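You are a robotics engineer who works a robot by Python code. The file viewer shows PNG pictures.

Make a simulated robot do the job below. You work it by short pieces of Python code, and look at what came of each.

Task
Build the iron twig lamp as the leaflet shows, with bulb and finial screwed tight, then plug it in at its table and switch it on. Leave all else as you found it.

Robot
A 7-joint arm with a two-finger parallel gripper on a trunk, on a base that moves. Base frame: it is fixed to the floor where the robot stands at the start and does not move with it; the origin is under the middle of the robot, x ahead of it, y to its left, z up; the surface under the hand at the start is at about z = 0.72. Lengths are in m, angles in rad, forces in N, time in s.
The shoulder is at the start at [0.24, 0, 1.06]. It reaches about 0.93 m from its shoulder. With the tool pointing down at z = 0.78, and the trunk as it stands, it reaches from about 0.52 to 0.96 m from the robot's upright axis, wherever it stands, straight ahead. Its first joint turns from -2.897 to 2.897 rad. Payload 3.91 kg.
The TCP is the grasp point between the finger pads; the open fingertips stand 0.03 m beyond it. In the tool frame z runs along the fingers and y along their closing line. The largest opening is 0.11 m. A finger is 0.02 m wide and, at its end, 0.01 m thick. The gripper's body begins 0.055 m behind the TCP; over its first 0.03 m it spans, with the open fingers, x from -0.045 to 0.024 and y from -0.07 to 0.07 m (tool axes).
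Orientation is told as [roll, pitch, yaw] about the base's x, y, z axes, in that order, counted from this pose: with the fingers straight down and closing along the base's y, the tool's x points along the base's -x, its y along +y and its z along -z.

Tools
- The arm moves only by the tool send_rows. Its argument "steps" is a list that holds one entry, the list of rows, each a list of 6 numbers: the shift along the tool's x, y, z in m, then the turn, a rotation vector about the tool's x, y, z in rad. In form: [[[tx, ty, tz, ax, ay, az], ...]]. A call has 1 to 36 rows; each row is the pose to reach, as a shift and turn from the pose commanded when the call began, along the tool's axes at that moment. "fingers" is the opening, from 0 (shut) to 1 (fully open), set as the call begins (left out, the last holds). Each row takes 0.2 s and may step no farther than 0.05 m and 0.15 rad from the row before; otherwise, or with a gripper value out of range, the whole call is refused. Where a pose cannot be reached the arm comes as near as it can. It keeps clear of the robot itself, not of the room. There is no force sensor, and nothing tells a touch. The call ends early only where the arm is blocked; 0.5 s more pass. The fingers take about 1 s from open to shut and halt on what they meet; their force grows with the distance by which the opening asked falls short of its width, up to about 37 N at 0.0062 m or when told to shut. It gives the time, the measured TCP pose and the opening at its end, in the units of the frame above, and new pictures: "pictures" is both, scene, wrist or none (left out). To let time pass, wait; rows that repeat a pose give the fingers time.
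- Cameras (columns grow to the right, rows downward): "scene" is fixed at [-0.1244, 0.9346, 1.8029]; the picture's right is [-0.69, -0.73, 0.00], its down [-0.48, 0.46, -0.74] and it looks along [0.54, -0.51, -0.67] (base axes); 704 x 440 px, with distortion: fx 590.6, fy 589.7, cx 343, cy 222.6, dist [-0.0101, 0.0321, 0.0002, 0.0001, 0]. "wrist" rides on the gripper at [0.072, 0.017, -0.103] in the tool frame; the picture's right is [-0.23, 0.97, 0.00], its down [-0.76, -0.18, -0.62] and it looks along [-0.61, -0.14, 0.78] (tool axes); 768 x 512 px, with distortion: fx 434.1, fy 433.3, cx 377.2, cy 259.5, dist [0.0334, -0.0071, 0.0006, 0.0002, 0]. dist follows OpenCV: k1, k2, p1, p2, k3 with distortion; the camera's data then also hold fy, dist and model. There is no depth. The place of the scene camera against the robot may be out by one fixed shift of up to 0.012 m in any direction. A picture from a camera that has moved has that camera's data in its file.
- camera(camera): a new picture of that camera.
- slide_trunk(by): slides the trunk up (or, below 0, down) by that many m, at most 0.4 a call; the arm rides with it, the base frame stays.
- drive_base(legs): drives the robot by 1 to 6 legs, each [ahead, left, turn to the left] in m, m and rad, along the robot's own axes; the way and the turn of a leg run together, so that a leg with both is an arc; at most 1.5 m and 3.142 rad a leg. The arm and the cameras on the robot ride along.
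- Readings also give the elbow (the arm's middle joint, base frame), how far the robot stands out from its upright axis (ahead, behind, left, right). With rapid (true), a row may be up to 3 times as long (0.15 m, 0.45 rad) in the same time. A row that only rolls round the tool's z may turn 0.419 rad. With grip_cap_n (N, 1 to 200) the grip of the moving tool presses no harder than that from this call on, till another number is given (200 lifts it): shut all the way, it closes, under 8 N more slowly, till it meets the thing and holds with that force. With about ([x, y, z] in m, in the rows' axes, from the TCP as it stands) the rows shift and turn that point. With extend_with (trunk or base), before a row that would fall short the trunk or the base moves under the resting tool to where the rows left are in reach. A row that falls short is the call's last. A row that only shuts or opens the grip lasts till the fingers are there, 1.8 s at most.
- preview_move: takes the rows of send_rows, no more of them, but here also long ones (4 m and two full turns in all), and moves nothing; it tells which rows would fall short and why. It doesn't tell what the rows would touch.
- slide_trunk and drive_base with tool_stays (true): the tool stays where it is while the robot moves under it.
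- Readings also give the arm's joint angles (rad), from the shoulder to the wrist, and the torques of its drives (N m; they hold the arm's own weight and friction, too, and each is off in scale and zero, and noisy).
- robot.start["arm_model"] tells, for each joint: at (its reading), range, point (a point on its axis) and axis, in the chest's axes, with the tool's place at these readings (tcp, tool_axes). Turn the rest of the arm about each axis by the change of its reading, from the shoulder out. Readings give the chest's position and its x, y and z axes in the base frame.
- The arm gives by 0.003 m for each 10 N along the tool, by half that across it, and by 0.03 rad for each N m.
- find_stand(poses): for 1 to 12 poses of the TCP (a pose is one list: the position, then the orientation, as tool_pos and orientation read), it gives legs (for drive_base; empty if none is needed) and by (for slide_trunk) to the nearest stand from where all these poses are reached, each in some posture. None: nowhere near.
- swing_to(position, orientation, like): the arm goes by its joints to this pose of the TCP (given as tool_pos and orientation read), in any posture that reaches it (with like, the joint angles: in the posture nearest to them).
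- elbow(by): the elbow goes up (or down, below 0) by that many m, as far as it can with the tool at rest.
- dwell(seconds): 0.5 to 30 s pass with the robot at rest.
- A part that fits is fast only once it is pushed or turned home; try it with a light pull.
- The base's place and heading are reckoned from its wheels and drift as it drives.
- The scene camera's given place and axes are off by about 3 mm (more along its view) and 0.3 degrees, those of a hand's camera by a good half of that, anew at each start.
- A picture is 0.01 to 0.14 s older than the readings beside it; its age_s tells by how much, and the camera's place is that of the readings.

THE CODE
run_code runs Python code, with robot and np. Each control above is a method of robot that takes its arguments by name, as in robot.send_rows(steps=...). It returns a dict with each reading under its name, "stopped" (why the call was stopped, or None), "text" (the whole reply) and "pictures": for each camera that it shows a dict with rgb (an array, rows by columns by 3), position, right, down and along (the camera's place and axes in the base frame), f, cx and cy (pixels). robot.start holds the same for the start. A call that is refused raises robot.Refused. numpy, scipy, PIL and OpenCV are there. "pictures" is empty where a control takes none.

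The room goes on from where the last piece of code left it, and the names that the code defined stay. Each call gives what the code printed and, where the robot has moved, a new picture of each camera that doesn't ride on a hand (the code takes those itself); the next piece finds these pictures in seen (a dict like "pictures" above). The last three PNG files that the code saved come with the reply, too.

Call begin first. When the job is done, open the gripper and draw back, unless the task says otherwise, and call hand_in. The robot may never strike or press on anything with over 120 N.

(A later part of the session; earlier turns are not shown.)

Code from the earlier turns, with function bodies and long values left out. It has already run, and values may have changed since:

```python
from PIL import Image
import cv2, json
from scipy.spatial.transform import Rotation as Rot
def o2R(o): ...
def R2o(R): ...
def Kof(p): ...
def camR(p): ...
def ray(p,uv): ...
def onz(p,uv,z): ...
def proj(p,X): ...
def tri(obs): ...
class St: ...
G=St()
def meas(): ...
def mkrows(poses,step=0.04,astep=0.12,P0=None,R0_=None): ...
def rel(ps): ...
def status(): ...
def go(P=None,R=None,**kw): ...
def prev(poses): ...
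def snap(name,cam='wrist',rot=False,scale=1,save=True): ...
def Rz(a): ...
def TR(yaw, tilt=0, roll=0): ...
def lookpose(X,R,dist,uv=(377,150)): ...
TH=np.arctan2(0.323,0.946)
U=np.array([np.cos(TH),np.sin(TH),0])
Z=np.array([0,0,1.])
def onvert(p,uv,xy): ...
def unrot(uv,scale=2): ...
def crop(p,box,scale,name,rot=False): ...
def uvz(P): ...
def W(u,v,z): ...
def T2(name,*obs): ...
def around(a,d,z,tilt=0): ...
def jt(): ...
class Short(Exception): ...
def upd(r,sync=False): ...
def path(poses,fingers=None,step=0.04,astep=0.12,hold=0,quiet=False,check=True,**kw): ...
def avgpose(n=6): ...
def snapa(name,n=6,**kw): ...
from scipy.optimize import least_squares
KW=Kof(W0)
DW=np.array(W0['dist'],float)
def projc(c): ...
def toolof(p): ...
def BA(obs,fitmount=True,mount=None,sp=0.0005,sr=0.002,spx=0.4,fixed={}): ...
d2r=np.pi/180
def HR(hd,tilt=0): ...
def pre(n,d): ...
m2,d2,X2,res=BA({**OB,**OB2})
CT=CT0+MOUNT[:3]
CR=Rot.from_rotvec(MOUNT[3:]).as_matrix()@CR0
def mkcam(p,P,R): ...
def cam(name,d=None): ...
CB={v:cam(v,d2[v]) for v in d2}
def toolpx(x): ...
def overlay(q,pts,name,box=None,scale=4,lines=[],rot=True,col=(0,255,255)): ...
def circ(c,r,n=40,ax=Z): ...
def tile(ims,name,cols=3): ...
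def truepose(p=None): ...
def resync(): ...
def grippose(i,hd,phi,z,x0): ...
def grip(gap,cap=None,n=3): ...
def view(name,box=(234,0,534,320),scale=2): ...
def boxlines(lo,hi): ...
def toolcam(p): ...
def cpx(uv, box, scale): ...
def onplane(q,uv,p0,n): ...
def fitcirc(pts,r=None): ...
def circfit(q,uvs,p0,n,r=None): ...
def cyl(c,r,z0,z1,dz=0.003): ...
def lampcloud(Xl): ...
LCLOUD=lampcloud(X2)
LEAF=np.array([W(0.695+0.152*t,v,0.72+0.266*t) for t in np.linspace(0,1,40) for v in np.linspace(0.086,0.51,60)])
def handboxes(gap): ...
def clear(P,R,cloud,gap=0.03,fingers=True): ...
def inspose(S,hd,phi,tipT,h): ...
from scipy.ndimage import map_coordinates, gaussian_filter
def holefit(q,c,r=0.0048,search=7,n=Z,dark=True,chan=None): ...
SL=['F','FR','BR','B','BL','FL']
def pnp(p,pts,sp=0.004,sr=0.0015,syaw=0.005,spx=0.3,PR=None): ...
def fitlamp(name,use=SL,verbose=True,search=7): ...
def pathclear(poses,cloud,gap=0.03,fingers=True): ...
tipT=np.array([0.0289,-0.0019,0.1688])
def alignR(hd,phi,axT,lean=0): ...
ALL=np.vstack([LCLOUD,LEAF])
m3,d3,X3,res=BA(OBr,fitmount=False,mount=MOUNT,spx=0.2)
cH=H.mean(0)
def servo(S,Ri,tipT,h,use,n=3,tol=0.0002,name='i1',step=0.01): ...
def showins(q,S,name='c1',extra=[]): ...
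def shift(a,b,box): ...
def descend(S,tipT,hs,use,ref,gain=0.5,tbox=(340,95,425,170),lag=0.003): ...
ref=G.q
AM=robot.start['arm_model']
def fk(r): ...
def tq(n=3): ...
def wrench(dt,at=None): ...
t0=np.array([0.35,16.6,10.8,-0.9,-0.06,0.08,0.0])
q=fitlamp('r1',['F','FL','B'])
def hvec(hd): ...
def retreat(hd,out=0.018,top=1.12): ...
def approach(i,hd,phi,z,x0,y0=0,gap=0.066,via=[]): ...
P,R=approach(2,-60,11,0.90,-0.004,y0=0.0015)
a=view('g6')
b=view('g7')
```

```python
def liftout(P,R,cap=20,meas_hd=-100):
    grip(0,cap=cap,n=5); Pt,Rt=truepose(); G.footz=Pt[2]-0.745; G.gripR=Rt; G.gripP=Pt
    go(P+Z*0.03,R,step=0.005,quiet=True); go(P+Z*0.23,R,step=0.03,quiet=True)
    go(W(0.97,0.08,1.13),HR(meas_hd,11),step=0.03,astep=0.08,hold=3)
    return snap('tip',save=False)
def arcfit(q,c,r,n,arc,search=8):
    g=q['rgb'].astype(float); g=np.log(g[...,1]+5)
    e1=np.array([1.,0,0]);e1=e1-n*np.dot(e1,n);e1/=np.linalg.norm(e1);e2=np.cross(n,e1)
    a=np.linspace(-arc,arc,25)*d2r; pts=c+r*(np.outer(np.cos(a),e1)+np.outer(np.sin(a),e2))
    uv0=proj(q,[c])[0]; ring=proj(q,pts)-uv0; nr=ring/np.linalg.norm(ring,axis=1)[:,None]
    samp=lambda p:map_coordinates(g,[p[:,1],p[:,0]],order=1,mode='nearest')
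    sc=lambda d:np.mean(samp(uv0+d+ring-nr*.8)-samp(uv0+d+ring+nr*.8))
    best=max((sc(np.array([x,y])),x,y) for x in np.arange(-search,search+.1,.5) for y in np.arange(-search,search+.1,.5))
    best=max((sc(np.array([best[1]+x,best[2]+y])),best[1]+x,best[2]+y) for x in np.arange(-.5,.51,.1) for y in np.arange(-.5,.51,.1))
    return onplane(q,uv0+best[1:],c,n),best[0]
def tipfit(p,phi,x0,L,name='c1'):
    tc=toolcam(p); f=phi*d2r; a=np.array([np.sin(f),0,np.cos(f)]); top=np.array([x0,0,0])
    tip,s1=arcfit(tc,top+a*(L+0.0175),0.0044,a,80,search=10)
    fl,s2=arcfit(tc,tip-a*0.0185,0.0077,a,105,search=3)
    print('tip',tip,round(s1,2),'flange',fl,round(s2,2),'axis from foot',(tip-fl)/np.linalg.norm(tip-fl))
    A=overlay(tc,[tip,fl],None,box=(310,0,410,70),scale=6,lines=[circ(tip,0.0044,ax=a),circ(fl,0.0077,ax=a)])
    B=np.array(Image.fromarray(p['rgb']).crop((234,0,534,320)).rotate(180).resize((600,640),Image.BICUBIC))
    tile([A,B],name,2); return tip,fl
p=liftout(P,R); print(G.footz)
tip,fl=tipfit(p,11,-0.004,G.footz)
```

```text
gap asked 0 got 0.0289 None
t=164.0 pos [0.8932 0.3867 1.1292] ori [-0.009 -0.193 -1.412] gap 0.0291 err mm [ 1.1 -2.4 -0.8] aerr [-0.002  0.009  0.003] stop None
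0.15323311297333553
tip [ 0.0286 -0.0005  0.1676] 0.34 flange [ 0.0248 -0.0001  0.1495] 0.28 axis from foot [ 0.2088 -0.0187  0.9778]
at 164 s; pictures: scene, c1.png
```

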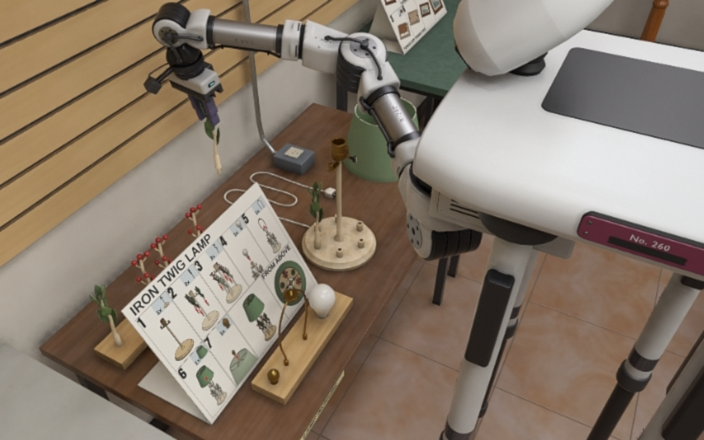

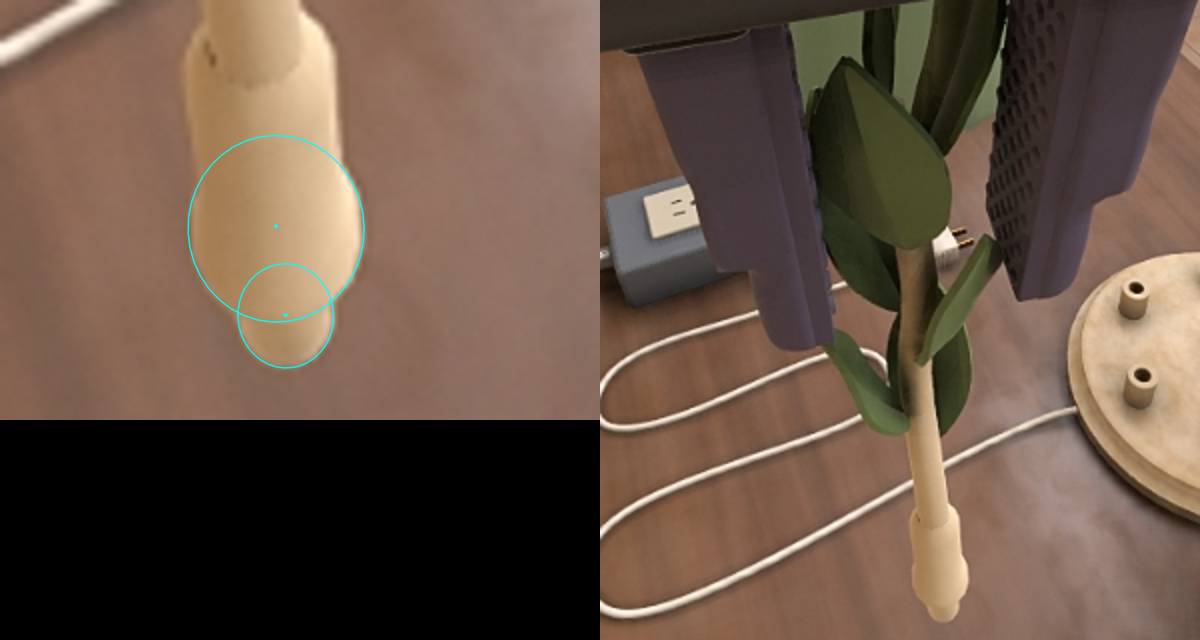

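```python
def twigcloud(S): return np.vstack([cyl(S,0.023,S[2]+0.05,S[2]+0.192,0.006),cyl(S,0.012,S[2]+0.19,S[2]+0.193,0.006),cyl(S,0.008,S[2],S[2]+0.05,0.01)])
SHADE=np.vstack([circ(W(0.772,-0.463,z),0.115-(z-0.72)*0.2,60) for z in np.arange(0.72,0.90,0.01)])
placed=['BL']
def cloudnow(): return np.vstack([LCLOUD,LEAF,SHADE]+[twigcloud(X2[k]) for k in placed])
def pickhd(k,h0s,phi,axT,tipT,lean=0.5):
    C=cloudnow(); out=[]
    for hd in h0s:
        Ri=alignR(hd,phi,axT,lean);Pi=X2[k]-Ri@tipT
        out.append((round(1000*min([clear(Pi+Z*h,Ri,C) for h in (-0.019,-0.01,0,0.006)]+[clear(Pi-Z*0.018,Ri,C,0.05)]),1),hd))
    print([(h,float(c)) for c,h in out]); return max(out)[1]
def hover(k,hd,phi,axT,tipT,lean=0.5,via=[],out=0.025,ztop=1.13):
    Ri=alignR(hd,phi,axT,lean);Pi=X2[k]-Ri@tipT;hv=hvec(hd)
    pl=via+[(np.r_[(Pi-hv*(out+0.02))[:2],ztop],Ri),(Pi-hv*out+Z*0.03,Ri)]
    print('clear',pathclear(pl,cloudnow())); path(pl,step=0.03,astep=0.08,hold=2); jt(); return Ri
def servo(S,Ri,tipT,h,use,n=3,tol=0.0004,name='i1',step=0.008):
    for it in range(n+1):
        q=fitlamp(name,use,verbose=False,search=6); Pn,Rn=q['TP'],q['TRm']; G.q=q
        e=S+Z*h-(Pn+Rn@tipT); er=Rot.from_matrix(Ri@Rn.T).as_rotvec()
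        print('tip err mm (tool axes)',(Rn.T@e*1000).round(2),'rot',er.round(3))
        G.P,G.R=Pn,Rn
        if it==n or (np.linalg.norm(e[:2])<tol and abs(e[2])<0.001): break
        Rg=Ri if it==0 else Rn; g=1 if np.linalg.norm(e)>0.002 else 0.6
        go(S+Z*h-(1-g)*e-Rg@tipT,Rg,step=step,hold=2,quiet=True)
    return q
tipT=tip; axT=np.array([0.206,-0.016,0.978]); axT/=np.linalg.norm(axT)
hd=pickhd('BR',range(-274,-249,3),11,axT,tipT)
Ri=hover('BR',hd,11,axT,tipT,via=[(W(0.90,-0.08,1.13),HR(-190,11)),(W(0.82,-0.16,1.13),HR(-240,11))])
q=fitlamp('i0')
overlay(q,[X2[k] for k in SL],'c1',box=(200,0,560,200),scale=3);
```

```text
[(-274, 5.9), (-271, 7.8), (-268, 9.3), (-265, 10.6), (-262, 10.4), (-259, 9.3), (-256, 8.4), (-253, 7.3), (-250, 6.3)]
clear 0.03395844704667567
t=173.4 pos [0.7634 0.1014 0.9685] ori [ 0.019 -0.219  1.987] gap 0.0291 err mm [-1.  -1.7  0.4] aerr [0.001 0.003 0.004] stop None
q [ 1.611  1.763 -1.684  1.618 -1.164  1.494  1.45 ] elbow uvz [ 0.4057 -0.1543  1.2016] roll room [1.571, -4.538]
F [510.3  97.8] [ 2.3 -2.2] 139.8 0.08 122.5 True
FR [469.4  25.3] [ 2.3 -2.9] 149.8 0.09 135.1 True
BR [359.5  46.6] [-7.6  2.2] 2.7 0.42 -2.9 False
B [336.9 124.3] [ 1.6 -1.9] 95.4 0.06 85.6 True
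BL [389.2 170.2] [ 3.6 -6.9] 18.9 0.3 -1.6 False
FL [463.5 164.8] [ 1.9 -1.4] 128.6 0.09 120.5 True
n 4 corr [ 0.8  1.9 -0.1 -0.2 -0.2 -0.9] res 0.16 lamp off [ 0.5  0.3 -0.3]
at 173 s; pictures: scene, c1.png
```

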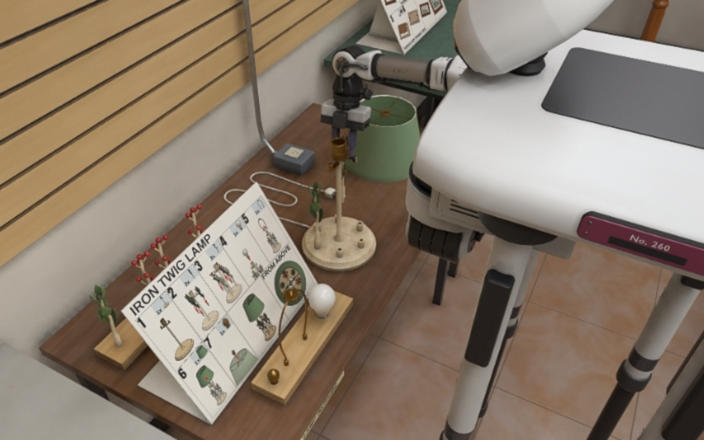

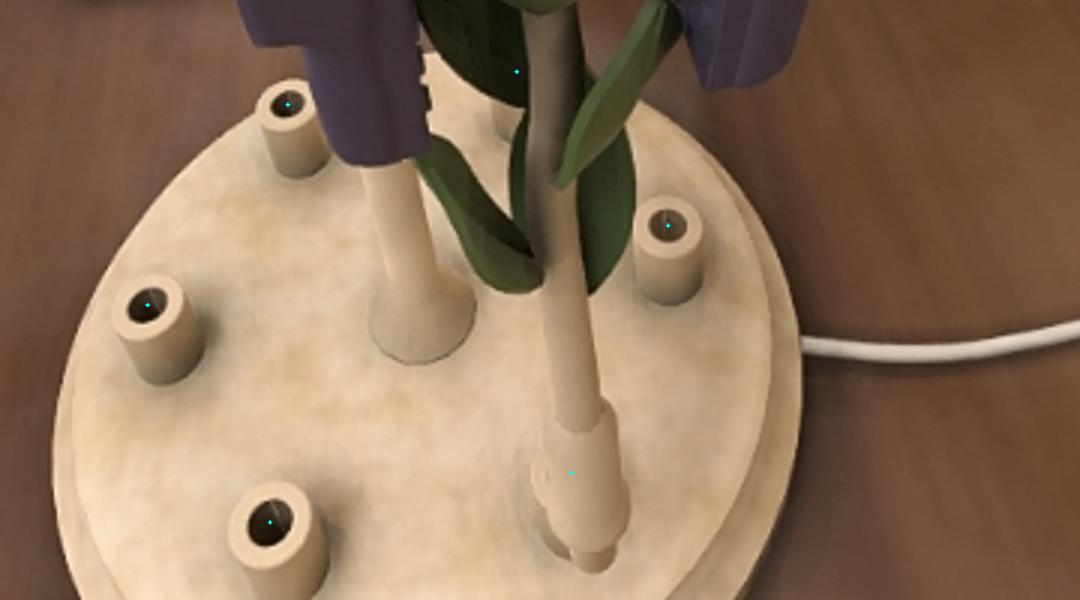

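```python
G.loff=np.array([0.0,-0.0007,-0.0002])
def descend(S,tipT,hs,use,ref,gain=0.5,tbox=(340,95,425,170),lag=0.0022):
    ims=[];G.lag=False
    for h in hs:
        q=G.q; e=S-(q['TP']+q['TRm']@tipT); e[2]=0
        tgt=G.P+gain*e; tgt[2]=S[2]+h-(G.R@tipT)[2]
        go(tgt,step=0.002,hold=2,quiet=True)
        import io,contextlib
        with contextlib.redirect_stdout(io.StringIO()) as so: q=fitlamp('i2',use,verbose=False,search=5)
        G.q=q; t=q['TP']+q['TRm']@tipT-S
        print('h %.1f'%(h*1000),'tip',(uvz(t)*1000).round(2),'shift',shift(ref,q,tbox),'F',wrench(np.array(G.r['joint torques'])-G.t0)[:3],so.getvalue()[:4])
        ims.append(showins(q,S,None)[1])
        if t[2]-h>lag: print('lagging'); G.lag=True; break
    return ims
use=['F','FR','B','FL']
q=servo(X2['BR'],Ri,tipT,0.005,use,n=3); G.t0=tq(3); ref=G.q
ims=[showins(q,X2['BR'],None)[0]]
ims+=descend(X2['BR'],tipT,[0.002,0.0,-0.002,-0.004,-0.007],use,ref)
tile(ims,'c1',2)
```

```text
n 4 corr [ 0.5  1.  -0.1 -0.2 -0.1 -0.8] res 0.14 lamp off [ 0.5  0.3 -0.3]
tip err mm (tool axes) [-21.21  -1.28  29.58] rot [-0.003 -0.003 -0.003]
n 3 corr [ 0.7  1.6 -1.1 -0.2 -0.2 -0.1] res 0.16 lamp off [ 0.7  0.9 -1.3]
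tip err mm (tool axes) [0.76 0.98 0.1 ] rot [-0.004 -0.004 -0.003]
n 3 corr [ 0.7  1.5 -1.1 -0.2 -0.2 -0.2] res 0.17 lamp off [ 0.7  0.8 -1.3]
tip err mm (tool axes) [0.75 1.01 0.34] rot [-0.004 -0.004 -0.003]
n 3 corr [ 0.2  1.1 -0.7 -0.2 -0.2  0.3] res 0.13 lamp off [ 0.2  0.4 -0.9]
tip err mm (tool axes) [ 0.05  0.04 -0.58] rot [-0.003 -0.003 -0.003]
h 2.0 tip [-0.    0.41  1.53] shift (array([0.03, 0.03]), 0.99) F [ 0.7  -0.62  0.17] n 3 
h 0.0 tip [-0.14  0.13 -0.05] shift (array([-0.02,  0.03]), 0.99) F [ 0.29 -0.44  0.05] n 3 
h -2.0 tip [-0.14  0.17 -1.91] shift (array([-0.04,  0.02]), 0.99) F [0.3 0.  0.4] n 3 
h -4.0 tip [-0.09  0.15 -3.53] shift (array([-0.02,  0.05]), 0.99) F [ 0.44 -0.48  0.35] n 3 
h -7.0 tip [-0.23  0.07 -6.93] shift (array([-0.03,  0.07]), 0.99) F [-1.16  0.55  1.73] n 3
at 182 s; pictures: scene, c1.png
```

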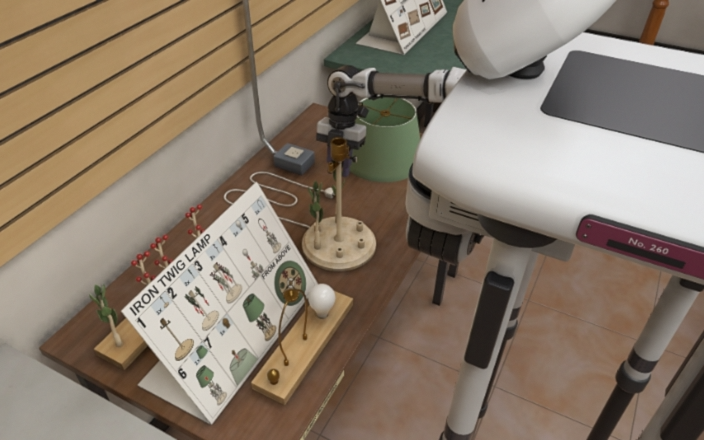

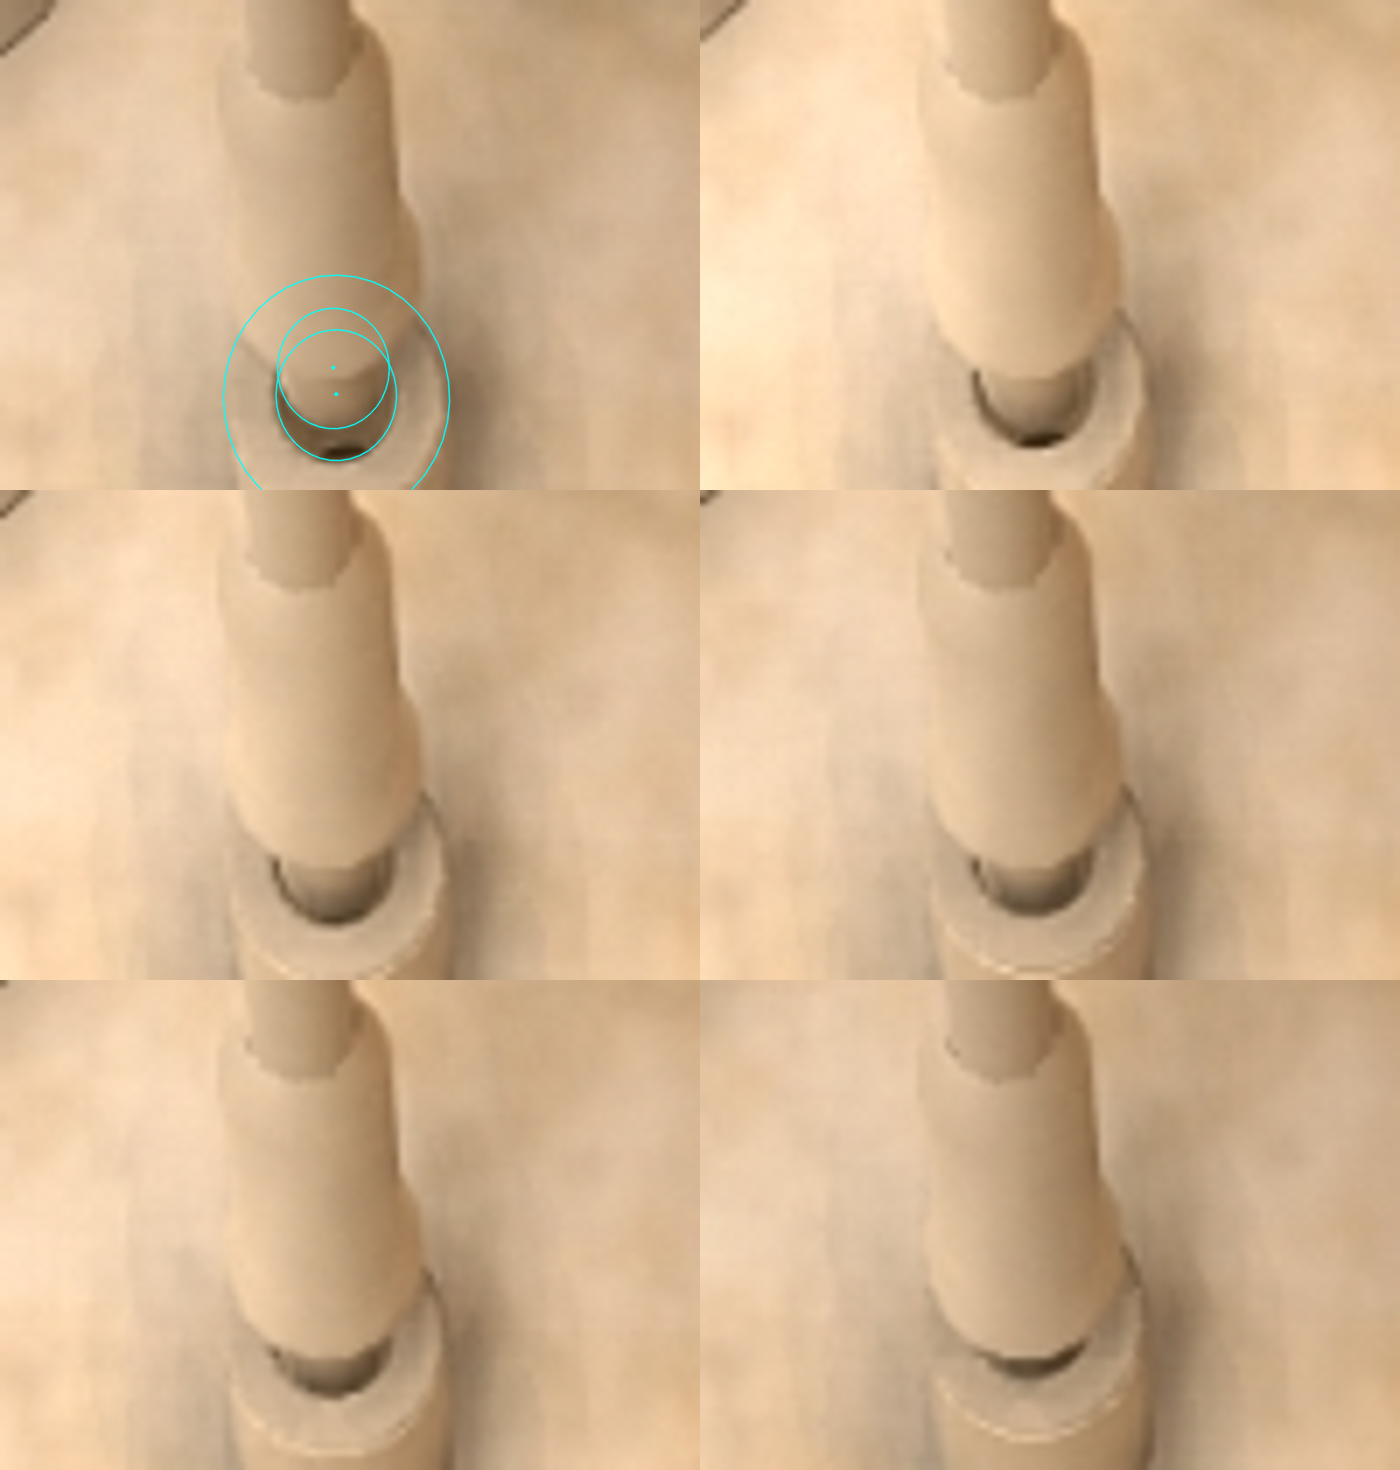

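```python
def seat(S,tipT,use,ref,**kw):
    descend(S,tipT,[-0.011,-0.015],use,ref,gain=0.3,**kw)
    if G.lag: return False
    h=-0.016
    while h>-0.027:
        h-=0.0015; descend(S,tipT,[h],use,ref,gain=0,lag=1,**kw)
        if wrench(tq(2)-G.t0)[2]>10.5: break
    zs=(G.q['TP']+G.q['TRm']@tipT-S)[2]
    descend(S,tipT,[zs+0.0016],use,ref,gain=0,lag=1,**kw)
    z2=(G.q['TP']+G.q['TRm']@tipT-S)[2]; F=wrench(tq(3)-G.t0); print('pull',F[:3],'moved',(z2-zs)*1000)
    descend(S,tipT,[zs-0.0005],use,ref,gain=0,lag=1,**kw)
    return z2-zs<0.0006 and F[2]<-1.5
ok=seat(X2['BR'],tipT,use,ref); print(ok)
a=view('r0')
if ok:
    grip(0.05,n=4); b=view('r1'); tile([a,b],'c1',2)
```

```text
h -11.0 tip [  0.14  -0.35 -11.39] shift (array([-0.03,  0.02]), 0.98) F [ 2.19 -1.57 -0.72] n 3 
h -15.0 tip [  0.11  -0.48 -15.13] shift (array([-0.03, -0.06]), 0.98) F [ 1.73 -1.45 -0.31] n 4 
h -17.5 tip [ -0.26   0.41 -15.9 ] shift (array([-0.22, -0.31]), 0.98) F [-0.39  1.35  4.81] n 3 
h -19.0 tip [ -0.24   0.48 -15.88] shift (array([-0.16, -0.34]), 0.98) F [-3.5   4.09  7.97] n 3 
h -20.5 tip [ -0.16   0.62 -15.94] shift (array([-0.1 , -0.44]), 0.98) F [-4.94  4.86 10.72] n 3 
h -14.3 tip [ -0.23   0.6  -15.67] shift (array([-0.13, -0.44]), 0.98) F [-1.93  2.57 -2.41] n 3 
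pull [-3.4   3.58 -2.69] moved 0.2741131404300212
h -16.4 tip [ -0.24   0.62 -15.67] shift (array([-0.16, -0.47]), 0.98) F [-2.38  2.48  0.42] n 3 
True
gap asked 0.05 got 0.0503 None
at 193 s; pictures: scene, c1.png
```

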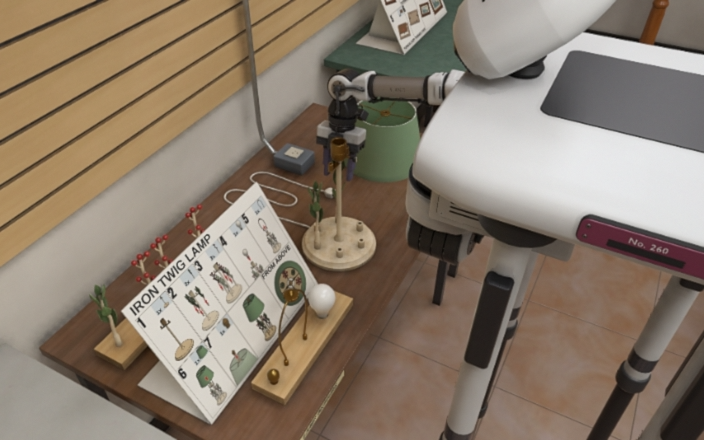

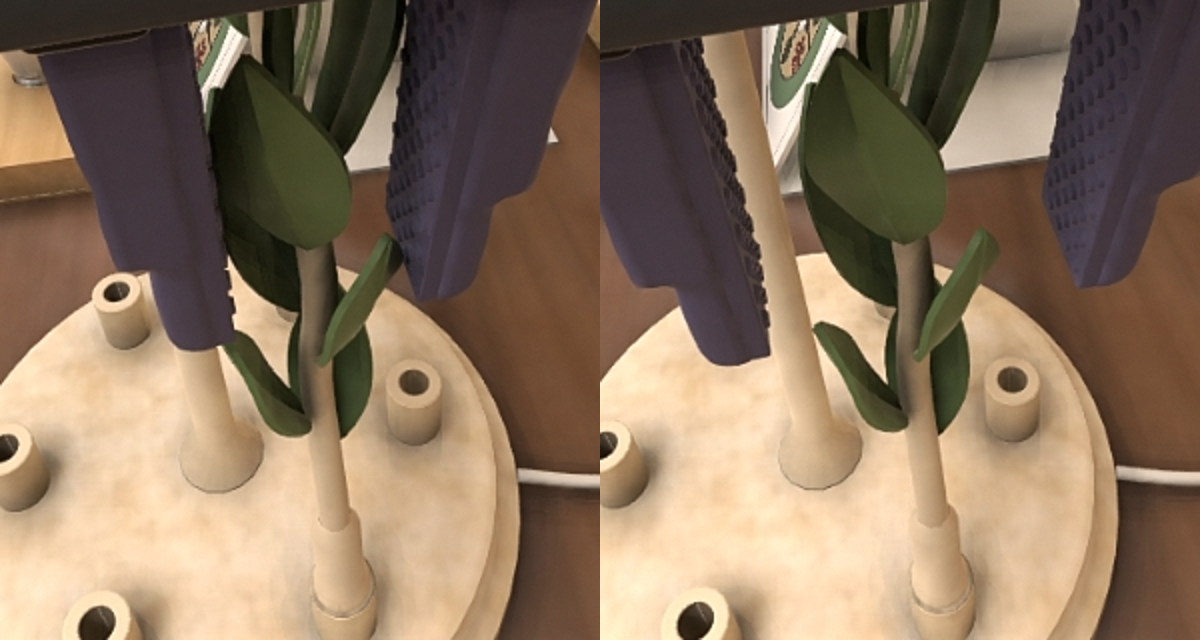

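```python
q=fitlamp('r1',use,verbose=False); G.P,G.R=q['TP'],q['TRm']
retreat(hd); placed.append('BR')
C=cloudnow()
for phi,x0,L in ((11,-0.006,0.153),(13,-0.006,0.153),(13,-0.006,0.145),(15,-0.004,0.153),(17,-0.002,0.153),(19,-0.002,0.153),(22,0.0,0.153),(26,0.0,0.153),(30,0.002,0.153)):
    f=phi*d2r;a=np.array([np.sin(f),0,np.cos(f)]);tp=np.array([x0,0,0])+a*(L+0.0175)
    out=[]
    for h_ in range(-80,81,10):
        Ri=alignR(h_,phi,a,1.0);Pi=X2['F']-Ri@tp
        out.append(round(1000*min([clear(Pi+Z*h,Ri,C) for h in (-0.018,-0.01,0,0.006)]+[clear(Pi-Z*0.018,Ri,C,0.05)])))
    print(phi,x0,L,'rows tip,flange,collar top',toolpx([tp,tp-a*0.0185,tp-a*0.05])[:,1].round(0),out)
```

```text
n 3 corr [-0.2  1.6 -0.3 -0.  -0.1 -0.7] res 0.05 lamp off [-0.2  0.9 -0.5]
clear 0.01265714398833633
t=196.3 pos [0.7655 0.0975 1.1198] ori [ 0.019 -0.22   1.979] gap 0.0503 err mm [-2.8  2.4 -0.2] aerr [-0.     0.     0.001] stop None
11 -0.006 0.153 rows tip,flange,collar top [21. 36. 64.] [-6, -2, -5, -6, -6, -6, -6, -6, -5, -6, -6, -6, -6, -6, -4, -2, -6]
13 -0.006 0.153 rows tip,flange,collar top [10. 25. 55.] [-4, -2, -4, -4, -4, -4, -5, -4, -3, -4, -5, -5, -5, -5, -4, -2, -4]
13 -0.006 0.145 rows tip,flange,collar top [16. 32. 64.] [-4, -2, -4, -5, -5, -4, -5, -4, -3, -4, -5, -5, -5, -5, -4, -2, -4]
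15 -0.004 0.153 rows tip,flange,collar top [-6. 10. 42.] [-4, -2, -4, -4, -4, -4, -5, -4, -3, -4, -4, -5, -5, -5, -4, -2, -4]
17 -0.002 0.153 rows tip,flange,collar top [-23.  -6.  28.] [-4, -2, -4, -4, -4, -4, -4, -3, -2, -3, -4, -4, -4, -5, -4, -2, -4]
19 -0.002 0.153 rows tip,flange,collar top [-36. -17.  19.] [-2, -2, -3, -3, -3, -3, -3, -1, 0, -1, -3, -3, -3, -3, -3, -2, -2]
22 0.0 0.153 rows tip,flange,collar top [-61. -40.  -1.] [-1, -2, -2, -2, -2, -2, -1, 0, 1, 0, -1, -3, -3, -3, -3, -2, -1]
26 0.0 0.153 rows tip,flange,collar top [-90. -66. -21.] [0, 0, -1, -1, 0, 1, 3, 5, 6, 5, 3, 1, -1, -1, -1, -1, 0]
30 0.002 0.153 rows tip,flange,collar top [-127.  -99.  -48.] [1, 0, 1, 1, 2, 4, 6, 8, 9, 8, 6, 4, 1, 1, 0, 0, 1]
at 196 s; pictures: scene
```

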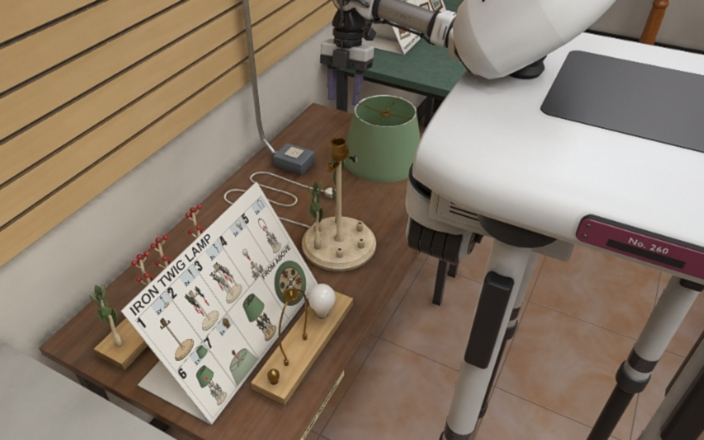

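```python
P,R=approach(1,-60,11,0.90,-0.004,y0=0.0015,via=[(W(0.88,-0.05,1.13),HR(-170,11))])
a=view('g6'); grip(0,cap=4,n=8); b=view('g7')
tile([a,b],'c2',2)
if 0.026<G.r['finger_gap']<0.033:
    p=liftout(P,R); print(G.footz)
    tip,fl=tipfit(p,11,-0.004,G.footz)
```

```text
clear 0.07960963366571704
t=206.2 pos [0.7779 0.7561 0.9007] ori [-0.001 -0.19  -0.717] gap 0.0662 err mm [-1.1  1.2  1.5] aerr [0.001 0.002 0.001] stop None
err [ 0.9  0.1 -1. ]
gap asked 0 got 0.0297 None
gap asked 0 got 0.0288 None
t=221.2 pos [0.8906 0.3897 1.129 ] ori [-0.002 -0.189 -1.409] gap 0.0288 err mm [-1.5  0.6 -1. ] aerr [0.003 0.002 0.007] stop None
0.15524637999378232
tip [ 0.0266 -0.0008  0.17  ] 0.34 flange [ 0.023  -0.0004  0.1519] 0.29 axis from foot [ 0.193  -0.0202  0.981 ]
at 221 s; pictures: scene, c2.png, c1.png
```

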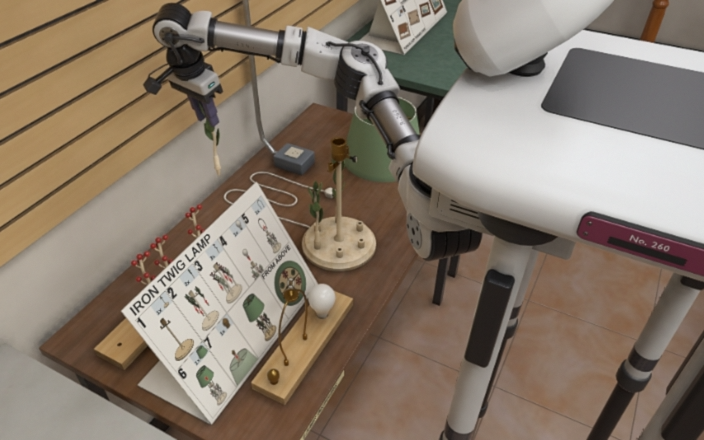

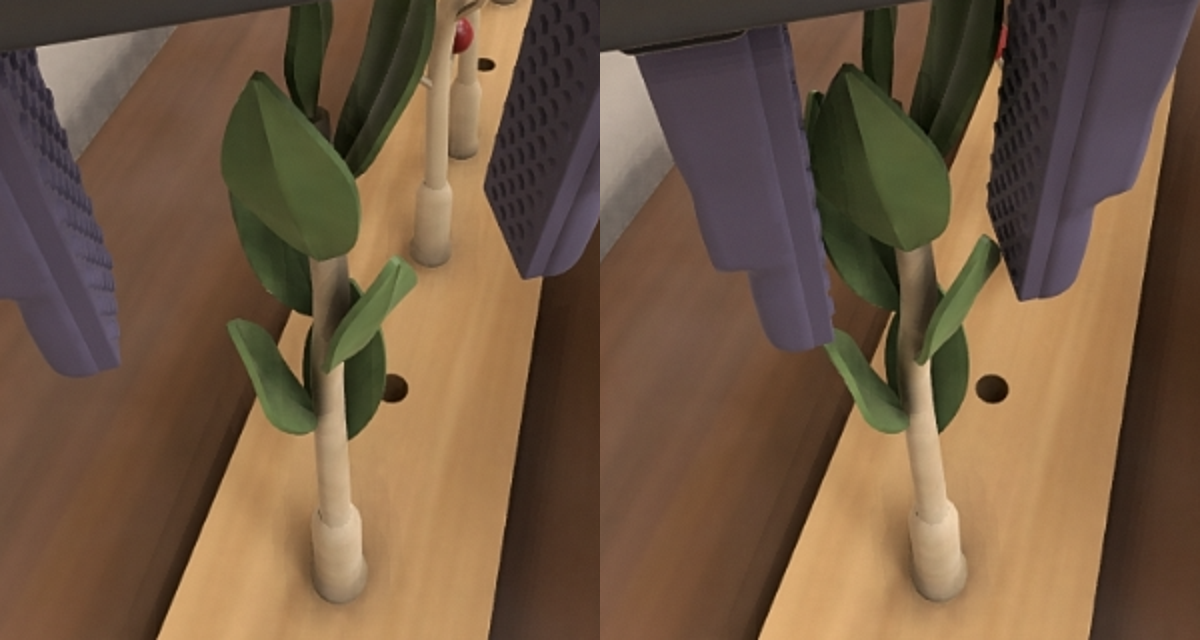

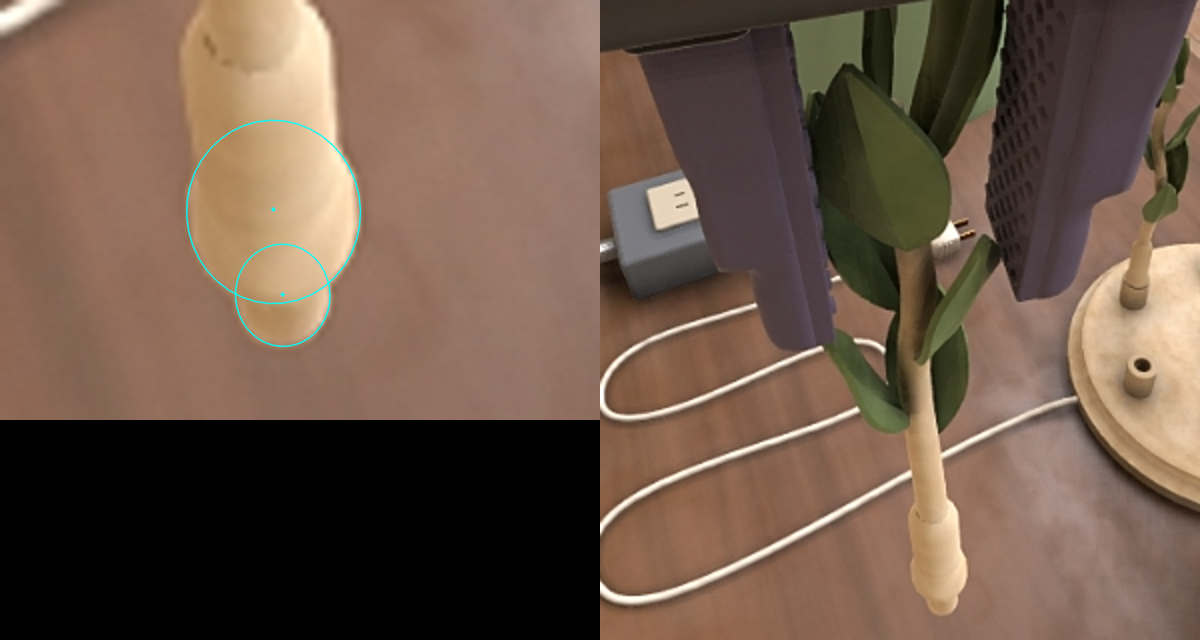

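```python
tipT=tip; axT=np.array([0.193,-0.019,0.981]); axT/=np.linalg.norm(axT)
C=cloudnow()
def leanR(hd,lean,ldir=0): return Rot.from_rotvec(lean*d2r*np.cross(hvec(ldir),Z)).as_matrix()@alignR(hd,11,axT,0)
print(uvz(leanR(0,3)@axT))
for lean in (2,3,4):
    out=[]
    for h_ in range(-90,21,5):
        Ri=leanR(h_,lean);Pi=X2['F']-Ri@tipT
        out.append((h_,round(1000*min([clear(Pi+Z*h,Ri,C) for h in (-0.012,0,0.005)]+[clear(Pi-Z*0.012,Ri,C,0.046)]))))
    print(lean,out)
for h_ in (-70,0):
    Ri=leanR(h_,3);Pi=X2['F']-Ri@tipT
    prev([(W(0.85,0.05,1.19),HR(-80,11)),(W(0.66,0.04,1.16),HR(-70,11)),(np.r_[(Pi-U*0.03)[:2],1.10],Ri),(Pi-U*0.025+Z*0.03,Ri),(Pi-Z*0.018,Ri)])
```

```text
[ 0.0523 -0.     -0.9986]
2 [(-90, -12), (-85, -10), (-80, -7), (-75, -5), (-70, -3), (-65, 0), (-60, 2), (-55, 4), (-50, 3), (-45, 1), (-40, -1), (-35, -1), (-30, -1), (-25, -1), (-20, -1), (-15, -1), (-10, -2), (-5, -1), (0, -1), (5, -1), (10, -2), (15, -3), (20, -4)]
3 [(-90, -12), (-85, -9), (-80, -7), (-75, -4), (-70, -1), (-65, 1), (-60, 4), (-55, 6), (-50, 6), (-45, 4), (-40, 2), (-35, 1), (-30, 2), (-25, 2), (-20, 2), (-15, 2), (-10, 2), (-5, 3), (0, 3), (5, 3), (10, 2), (15, 1), (20, -1)]
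4 [(-90, -12), (-85, -9), (-80, -6), (-75, -3), (-70, 0), (-65, 3), (-60, 6), (-55, 8), (-50, 9), (-45, 7), (-40, 6), (-35, 5), (-30, 5), (-25, 5), (-20, 5), (-15, 5), (-10, 6), (-5, 7), (0, 8), (5, 7), (10, 6), (15, 5), (20, 3)]
every row is in reach
every row is in reach
at 221 s; pictures: scene
```

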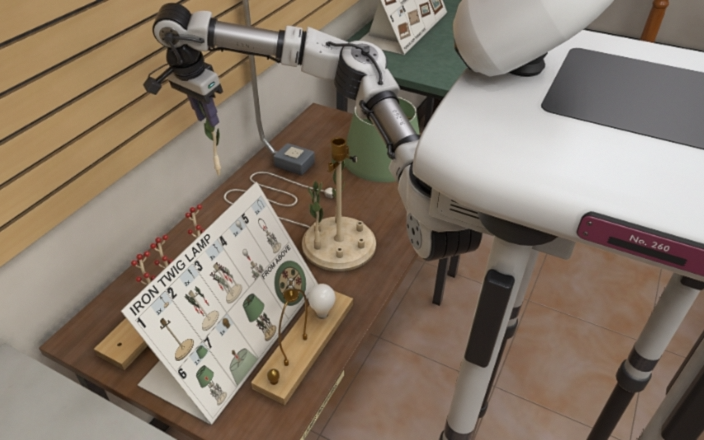

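```python
hd=-55; Ri=leanR(hd,2.5); Pi=X2['F']-Ri@tipT
print([round(1000*clear(Pi+Z*h,Ri,C),1) for h in (-0.019,-0.01,0,0.005,0.03)])
pl=[(W(0.92,0.05,1.19),HR(-90,11)),(W(0.80,0.04,1.19),HR(-80,11)),(W(0.64,0.035,1.17),HR(-65,11)),(np.r_[(Pi-U*0.045)[:2],1.09],Ri),(Pi-U*0.03+Z*0.03,Ri),(Pi-U*0.012+Z*0.015,Ri)]
print(pathclear(pl,C)); path(pl,step=0.03,astep=0.08,hold=2); jt()
q=fitlamp('i0',['F','FR','B','FL'])
overlay(q,[X2[k] for k in SL],'c1',box=(160,0,560,300),scale=3);
```

```text
[np.float64(7.7), np.float64(7.1), np.float64(6.2), np.float64(5.1), np.float64(13.7)]
0.011432945203016586
t=226.9 pos [0.6153 0.1525 0.9534] ori [ 0.056 -0.215 -0.645] gap 0.0288 err mm [ 0.7  1.8 -1.5] aerr [ 0.002  0.003 -0.003] stop None
q [ 2.011  1.307 -1.421  2.452 -1.833  1.768 -1.806] elbow uvz [ 0.2664 -0.133   1.0503] roll room [4.887, -1.222]
F [378.6  16.8] [ 2.3 -1.6] 79.5 0.14 51.4 True
FR [386.1 110. ] [-2.  -5.5] 21.5 0.28 -5.0 False
B [549.3  85.8] [ 2.  -0.9] 118.8 0.06 105.7 True
n 2 corr [-0.5 -1.5  0.  -0.   0.   1.8] res 0.03 lamp off [-0.5 -2.2 -0.2]
at 227 s; pictures: scene, c1.png
```

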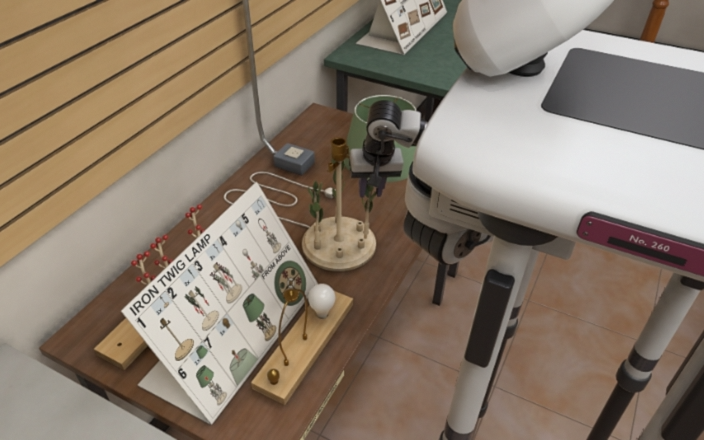

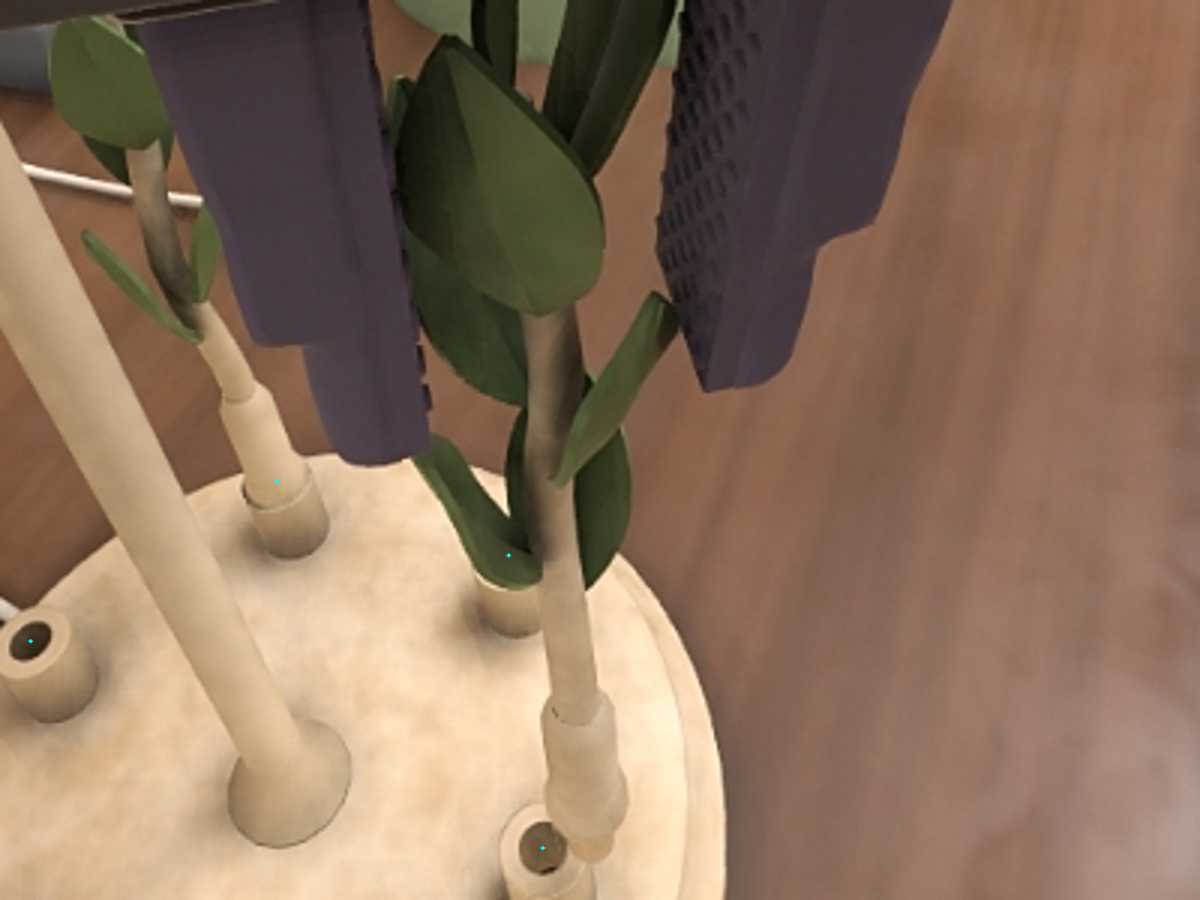

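```python
CB.update({v:cam(v,d3[v]) for v in d3})
def edges(q,pts3,nrm3,rng=3.0,sign=1,minc=35):
    g=q['rgb'].astype(float)[...,1]; uv=proj(q,pts3); nr=proj(q,pts3+nrm3*0.001)-uv; nr/=np.linalg.norm(nr,axis=1)[:,None]
    tg=None; ts=np.arange(-rng,rng+.01,0.25)
    prof=np.array([map_coordinates(g,[(uv+nr*t)[:,1],(uv+nr*t)[:,0]],order=1,mode='nearest') for t in ts]).T
    gr=-np.gradient(prof,axis=1)*sign; j=gr.argmax(1); out=[]
    for i in range(len(uv)):
        if not(3<uv[i,0]<764 and 3<uv[i,1]<285) or j[i]<4 or j[i]>len(ts)-5: continue
        w=np.maximum(gr[i,j[i]-4:j[i]+5],0); 
        if w.sum()<minc: continue
        out.append((i,uv[i]+nr[i]*(w**2*ts[j[i]-4:j[i]+5]).sum()/(w**2).sum()))
    return out
def rimpts(q,r,z,n=120,far=-0.15):
    a=np.linspace(0,2*np.pi,n,endpoint=False); nn=np.c_[np.cos(a),np.sin(a),0*a]; P=np.array([cH[0],cH[1],z])+nn*r
    v=P-q['position']; v/=np.linalg.norm(v,axis=1)[:,None]; k=(nn*v).sum(1)>0.03
    return P[k],nn[k]
r_,z_=0.0905,0.732
for it in range(3):
    E=[]
    for v in d3:
        P_,N_=rimpts(CB[v],r_,z_); E+=[(ray(CB[v],uv)) for i,uv in edges(CB[v],P_,N_,rng=6 if it==0 else 3)]
    O=np.array([e[0] for e in E]);D=np.array([e[1] for e in E])
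    f=lambda x:(np.linalg.norm((O+D*((x[1]-O[:,2])/D[:,2])[:,None])[:,:2]-x[2:],axis=1)-x[0])/0.0003
    s=least_squares(f,[r_,z_,cH[0],cH[1]],loss='cauchy',x_scale=1e-3); r_,z_=s.x[:2]; print(s.x,cH,len(E),np.median(np.abs(s.fun))*0.3)
RIM=(r_,z_)
overlay(q,[],'c1',box=(160,0,560,300),scale=3,lines=[circ(np.array([cH[0],cH[1],z_]),r_,120)]);
```

```text
[0.0961 0.7332 0.7011 0.1752] [0.701  0.1752 0.7683] 343 0.13652139019869336
[0.0962 0.7332 0.7012 0.1752] [0.701  0.1752 0.7683] 658 0.15895321836729287
[0.0962 0.7332 0.7012 0.1752] [0.701  0.1752 0.7683] 659 0.1589953040305181
at 227 s; pictures: c1.png
```

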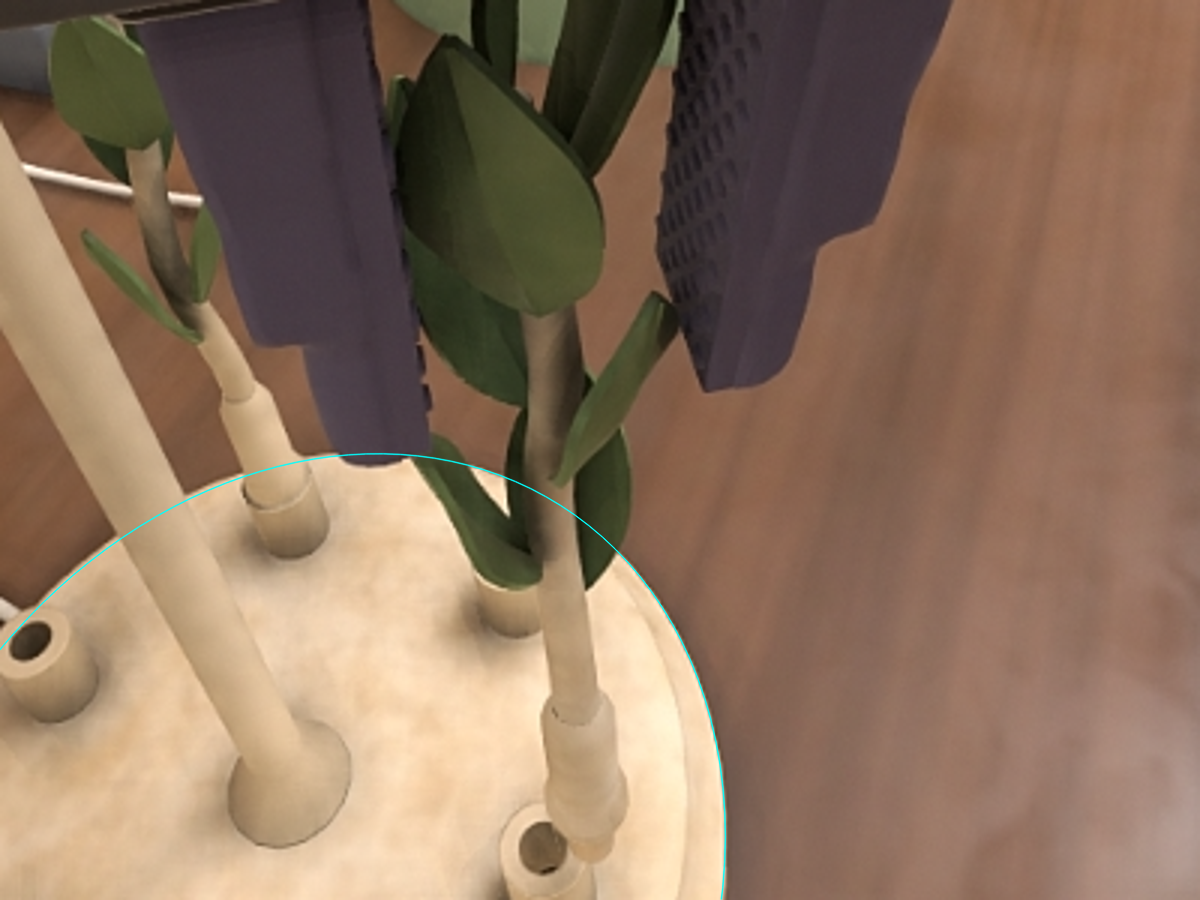

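```python
def rimres(O,D,x):
    return np.minimum(*[np.linalg.norm((O+D*((z-O[:,2])/D[:,2])[:,None])[:,:2]-cH[:2],axis=1)-r for r,z in (x[:2],x[2:])])
E=[]
for v in list(d3)+[q]:
    qq=CB[v] if isinstance(v,str) else v
    P_,N_=rimpts(qq,0.0962,0.7335); E+=[(ray(qq,uv)) for i,uv in edges(qq,P_,N_,rng=4)]
O=np.array([e[0] for e in E]);D=np.array([e[1] for e in E])
s=least_squares(lambda x:rimres(O,D,x)/0.0003,[0.096,0.732,0.088,0.747],loss='cauchy',x_scale=1e-3); print(s.x,np.median(np.abs(s.fun))*0.3); RIM=s.x
def fitlamp(name,use=SL,verbose=True,search=7):
    p=snap(name,save=False); P0,R0_=truepose(p); P0=P0+G.loff; q=mkcam(p,P0,R0_); pts=[];used=[]
    for k in use:
        uv0=proj(q,[X2[k]])[0]
        if not(6<uv0[0]<760 and 5<uv0[1]<290): continue
        uv,sc_,rms,lo=holefit(q,X2[k],search=search)
        ok=sc_>30 and rms<0.22 and lo>15
        if verbose: print(k,uv.round(1),(uv-uv0).round(1),round(sc_,1),round(rms,2),round(lo,1),ok)
        if ok: pts.append((X2[k],uv)); used.append(k)
    if pts:
        P,R,x,e=pnp(p,pts,PR=(P0,R0_)); q=mkcam(p,P,R)
    P_,N_=rimpts(q,RIM[0],0.7335,240); E=edges(q,P_,N_,rng=4 if pts else 6)
    nn=cv2.undistortPoints(np.array([[uv for i,uv in E]]),KW,DW)[0]; Dc=np.c_[nn,np.ones(len(nn))]
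    X=np.array([a for a,b in pts]).reshape(-1,3);uv=np.array([b for a,b in pts]).reshape(-1,2)
    def f(x):
        R=Rot.from_rotvec(x[3:]).as_matrix()@R0_;P=P0+x[:3];Cc=P+R@CT
        rr=rimres(np.tile(Cc,(len(Dc),1)),Dc@(R@CR).T,RIM)/0.0003
        return np.r_[x[:3]/np.array([.003,.003,0.001]),x[3:]/np.array([.0015,.0015,.003]),((projc((X-Cc)@(R@CR))-uv)/0.15).ravel(),0.4*np.sign(rr)*np.sqrt(np.log1p(rr**2))]
    x0=np.r_[q['TP']-P0,Rot.from_matrix(q['TRm']@R0_.T).as_rotvec()]
    s=least_squares(f,x0,x_scale=1e-3)
    print('n',len(pts),used,'rim',len(E),'corr',(s.x*1000).round(1),'vs holes only',((s.x-x0)[:3]*1000).round(1))
    return mkcam(p,P0+s.x[:3],Rot.from_rotvec(s.x[3:]).as_matrix()@R0_)
q=fitlamp('i0',['F','B']); print(uvz(q['TP']+q['TRm']@tipT-X2['F']))
q=fitlamp('i0',['B']); print(uvz(q['TP']+q['TRm']@tipT-X2['F']))
use=['FR','B','FL']
q=servo(X2['F'],Ri,tipT,0.005,use,n=3); G.t0=tq(3); ref=G.q
showins(q,X2['F']); print(clear(q['TP'],q['TRm'],C))
```

```text
[0.0963 0.7329 0.0879 0.7454] 0.15068332638737414
F [378.6  16.8] [ 2.3 -1.6] 82.0 0.14 54.1 True
B [549.3  85.8] [ 2.  -0.9] 123.1 0.06 108.6 True
n 2 ['F', 'B'] rim 76 corr [-0.5 -1.5  0.1 -0.1  0.1  1.9] vs holes only [0. 0. 0.]
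[-0.0111 -0.0007  0.013 ]
B [549.3  85.8] [ 2.  -0.9] 129.1 0.06 113.8 True
n 1 ['B'] rim 77 corr [-0.6 -1.2 -0.  -0.1  0.  -0.1] vs holes only [ 0. -0. -0.]
[-0.011  -0.0004  0.0129]
n 1 ['B'] rim 77 corr [-0.6 -1.2 -0.  -0.1  0.  -0.1] vs holes only [ 0. -0. -0.]
tip err mm (tool axes) [-4.04  8.79  9.51] rot [-0.002 -0.002  0.002]
n 1 ['B'] rim 81 corr [ 0.8 -1.   0.1 -0.  -0.1 -0.1] vs holes only [-0. -0.  0.]
tip err mm (tool axes) [-0.58 -0.37 -0.11] rot [-0.002 -0.003 -0.007]
n 1 ['B'] rim 79 corr [ 0.1 -0.6  0.  -0.  -0.  -0. ] vs holes only [-0. -0.  0.]
tip err mm (tool axes) [0.04 0.01 0.34] rot [-0.003 -0.004 -0.006]
0.00411742269603672
at 229 s; pictures: scene, c1.png
```

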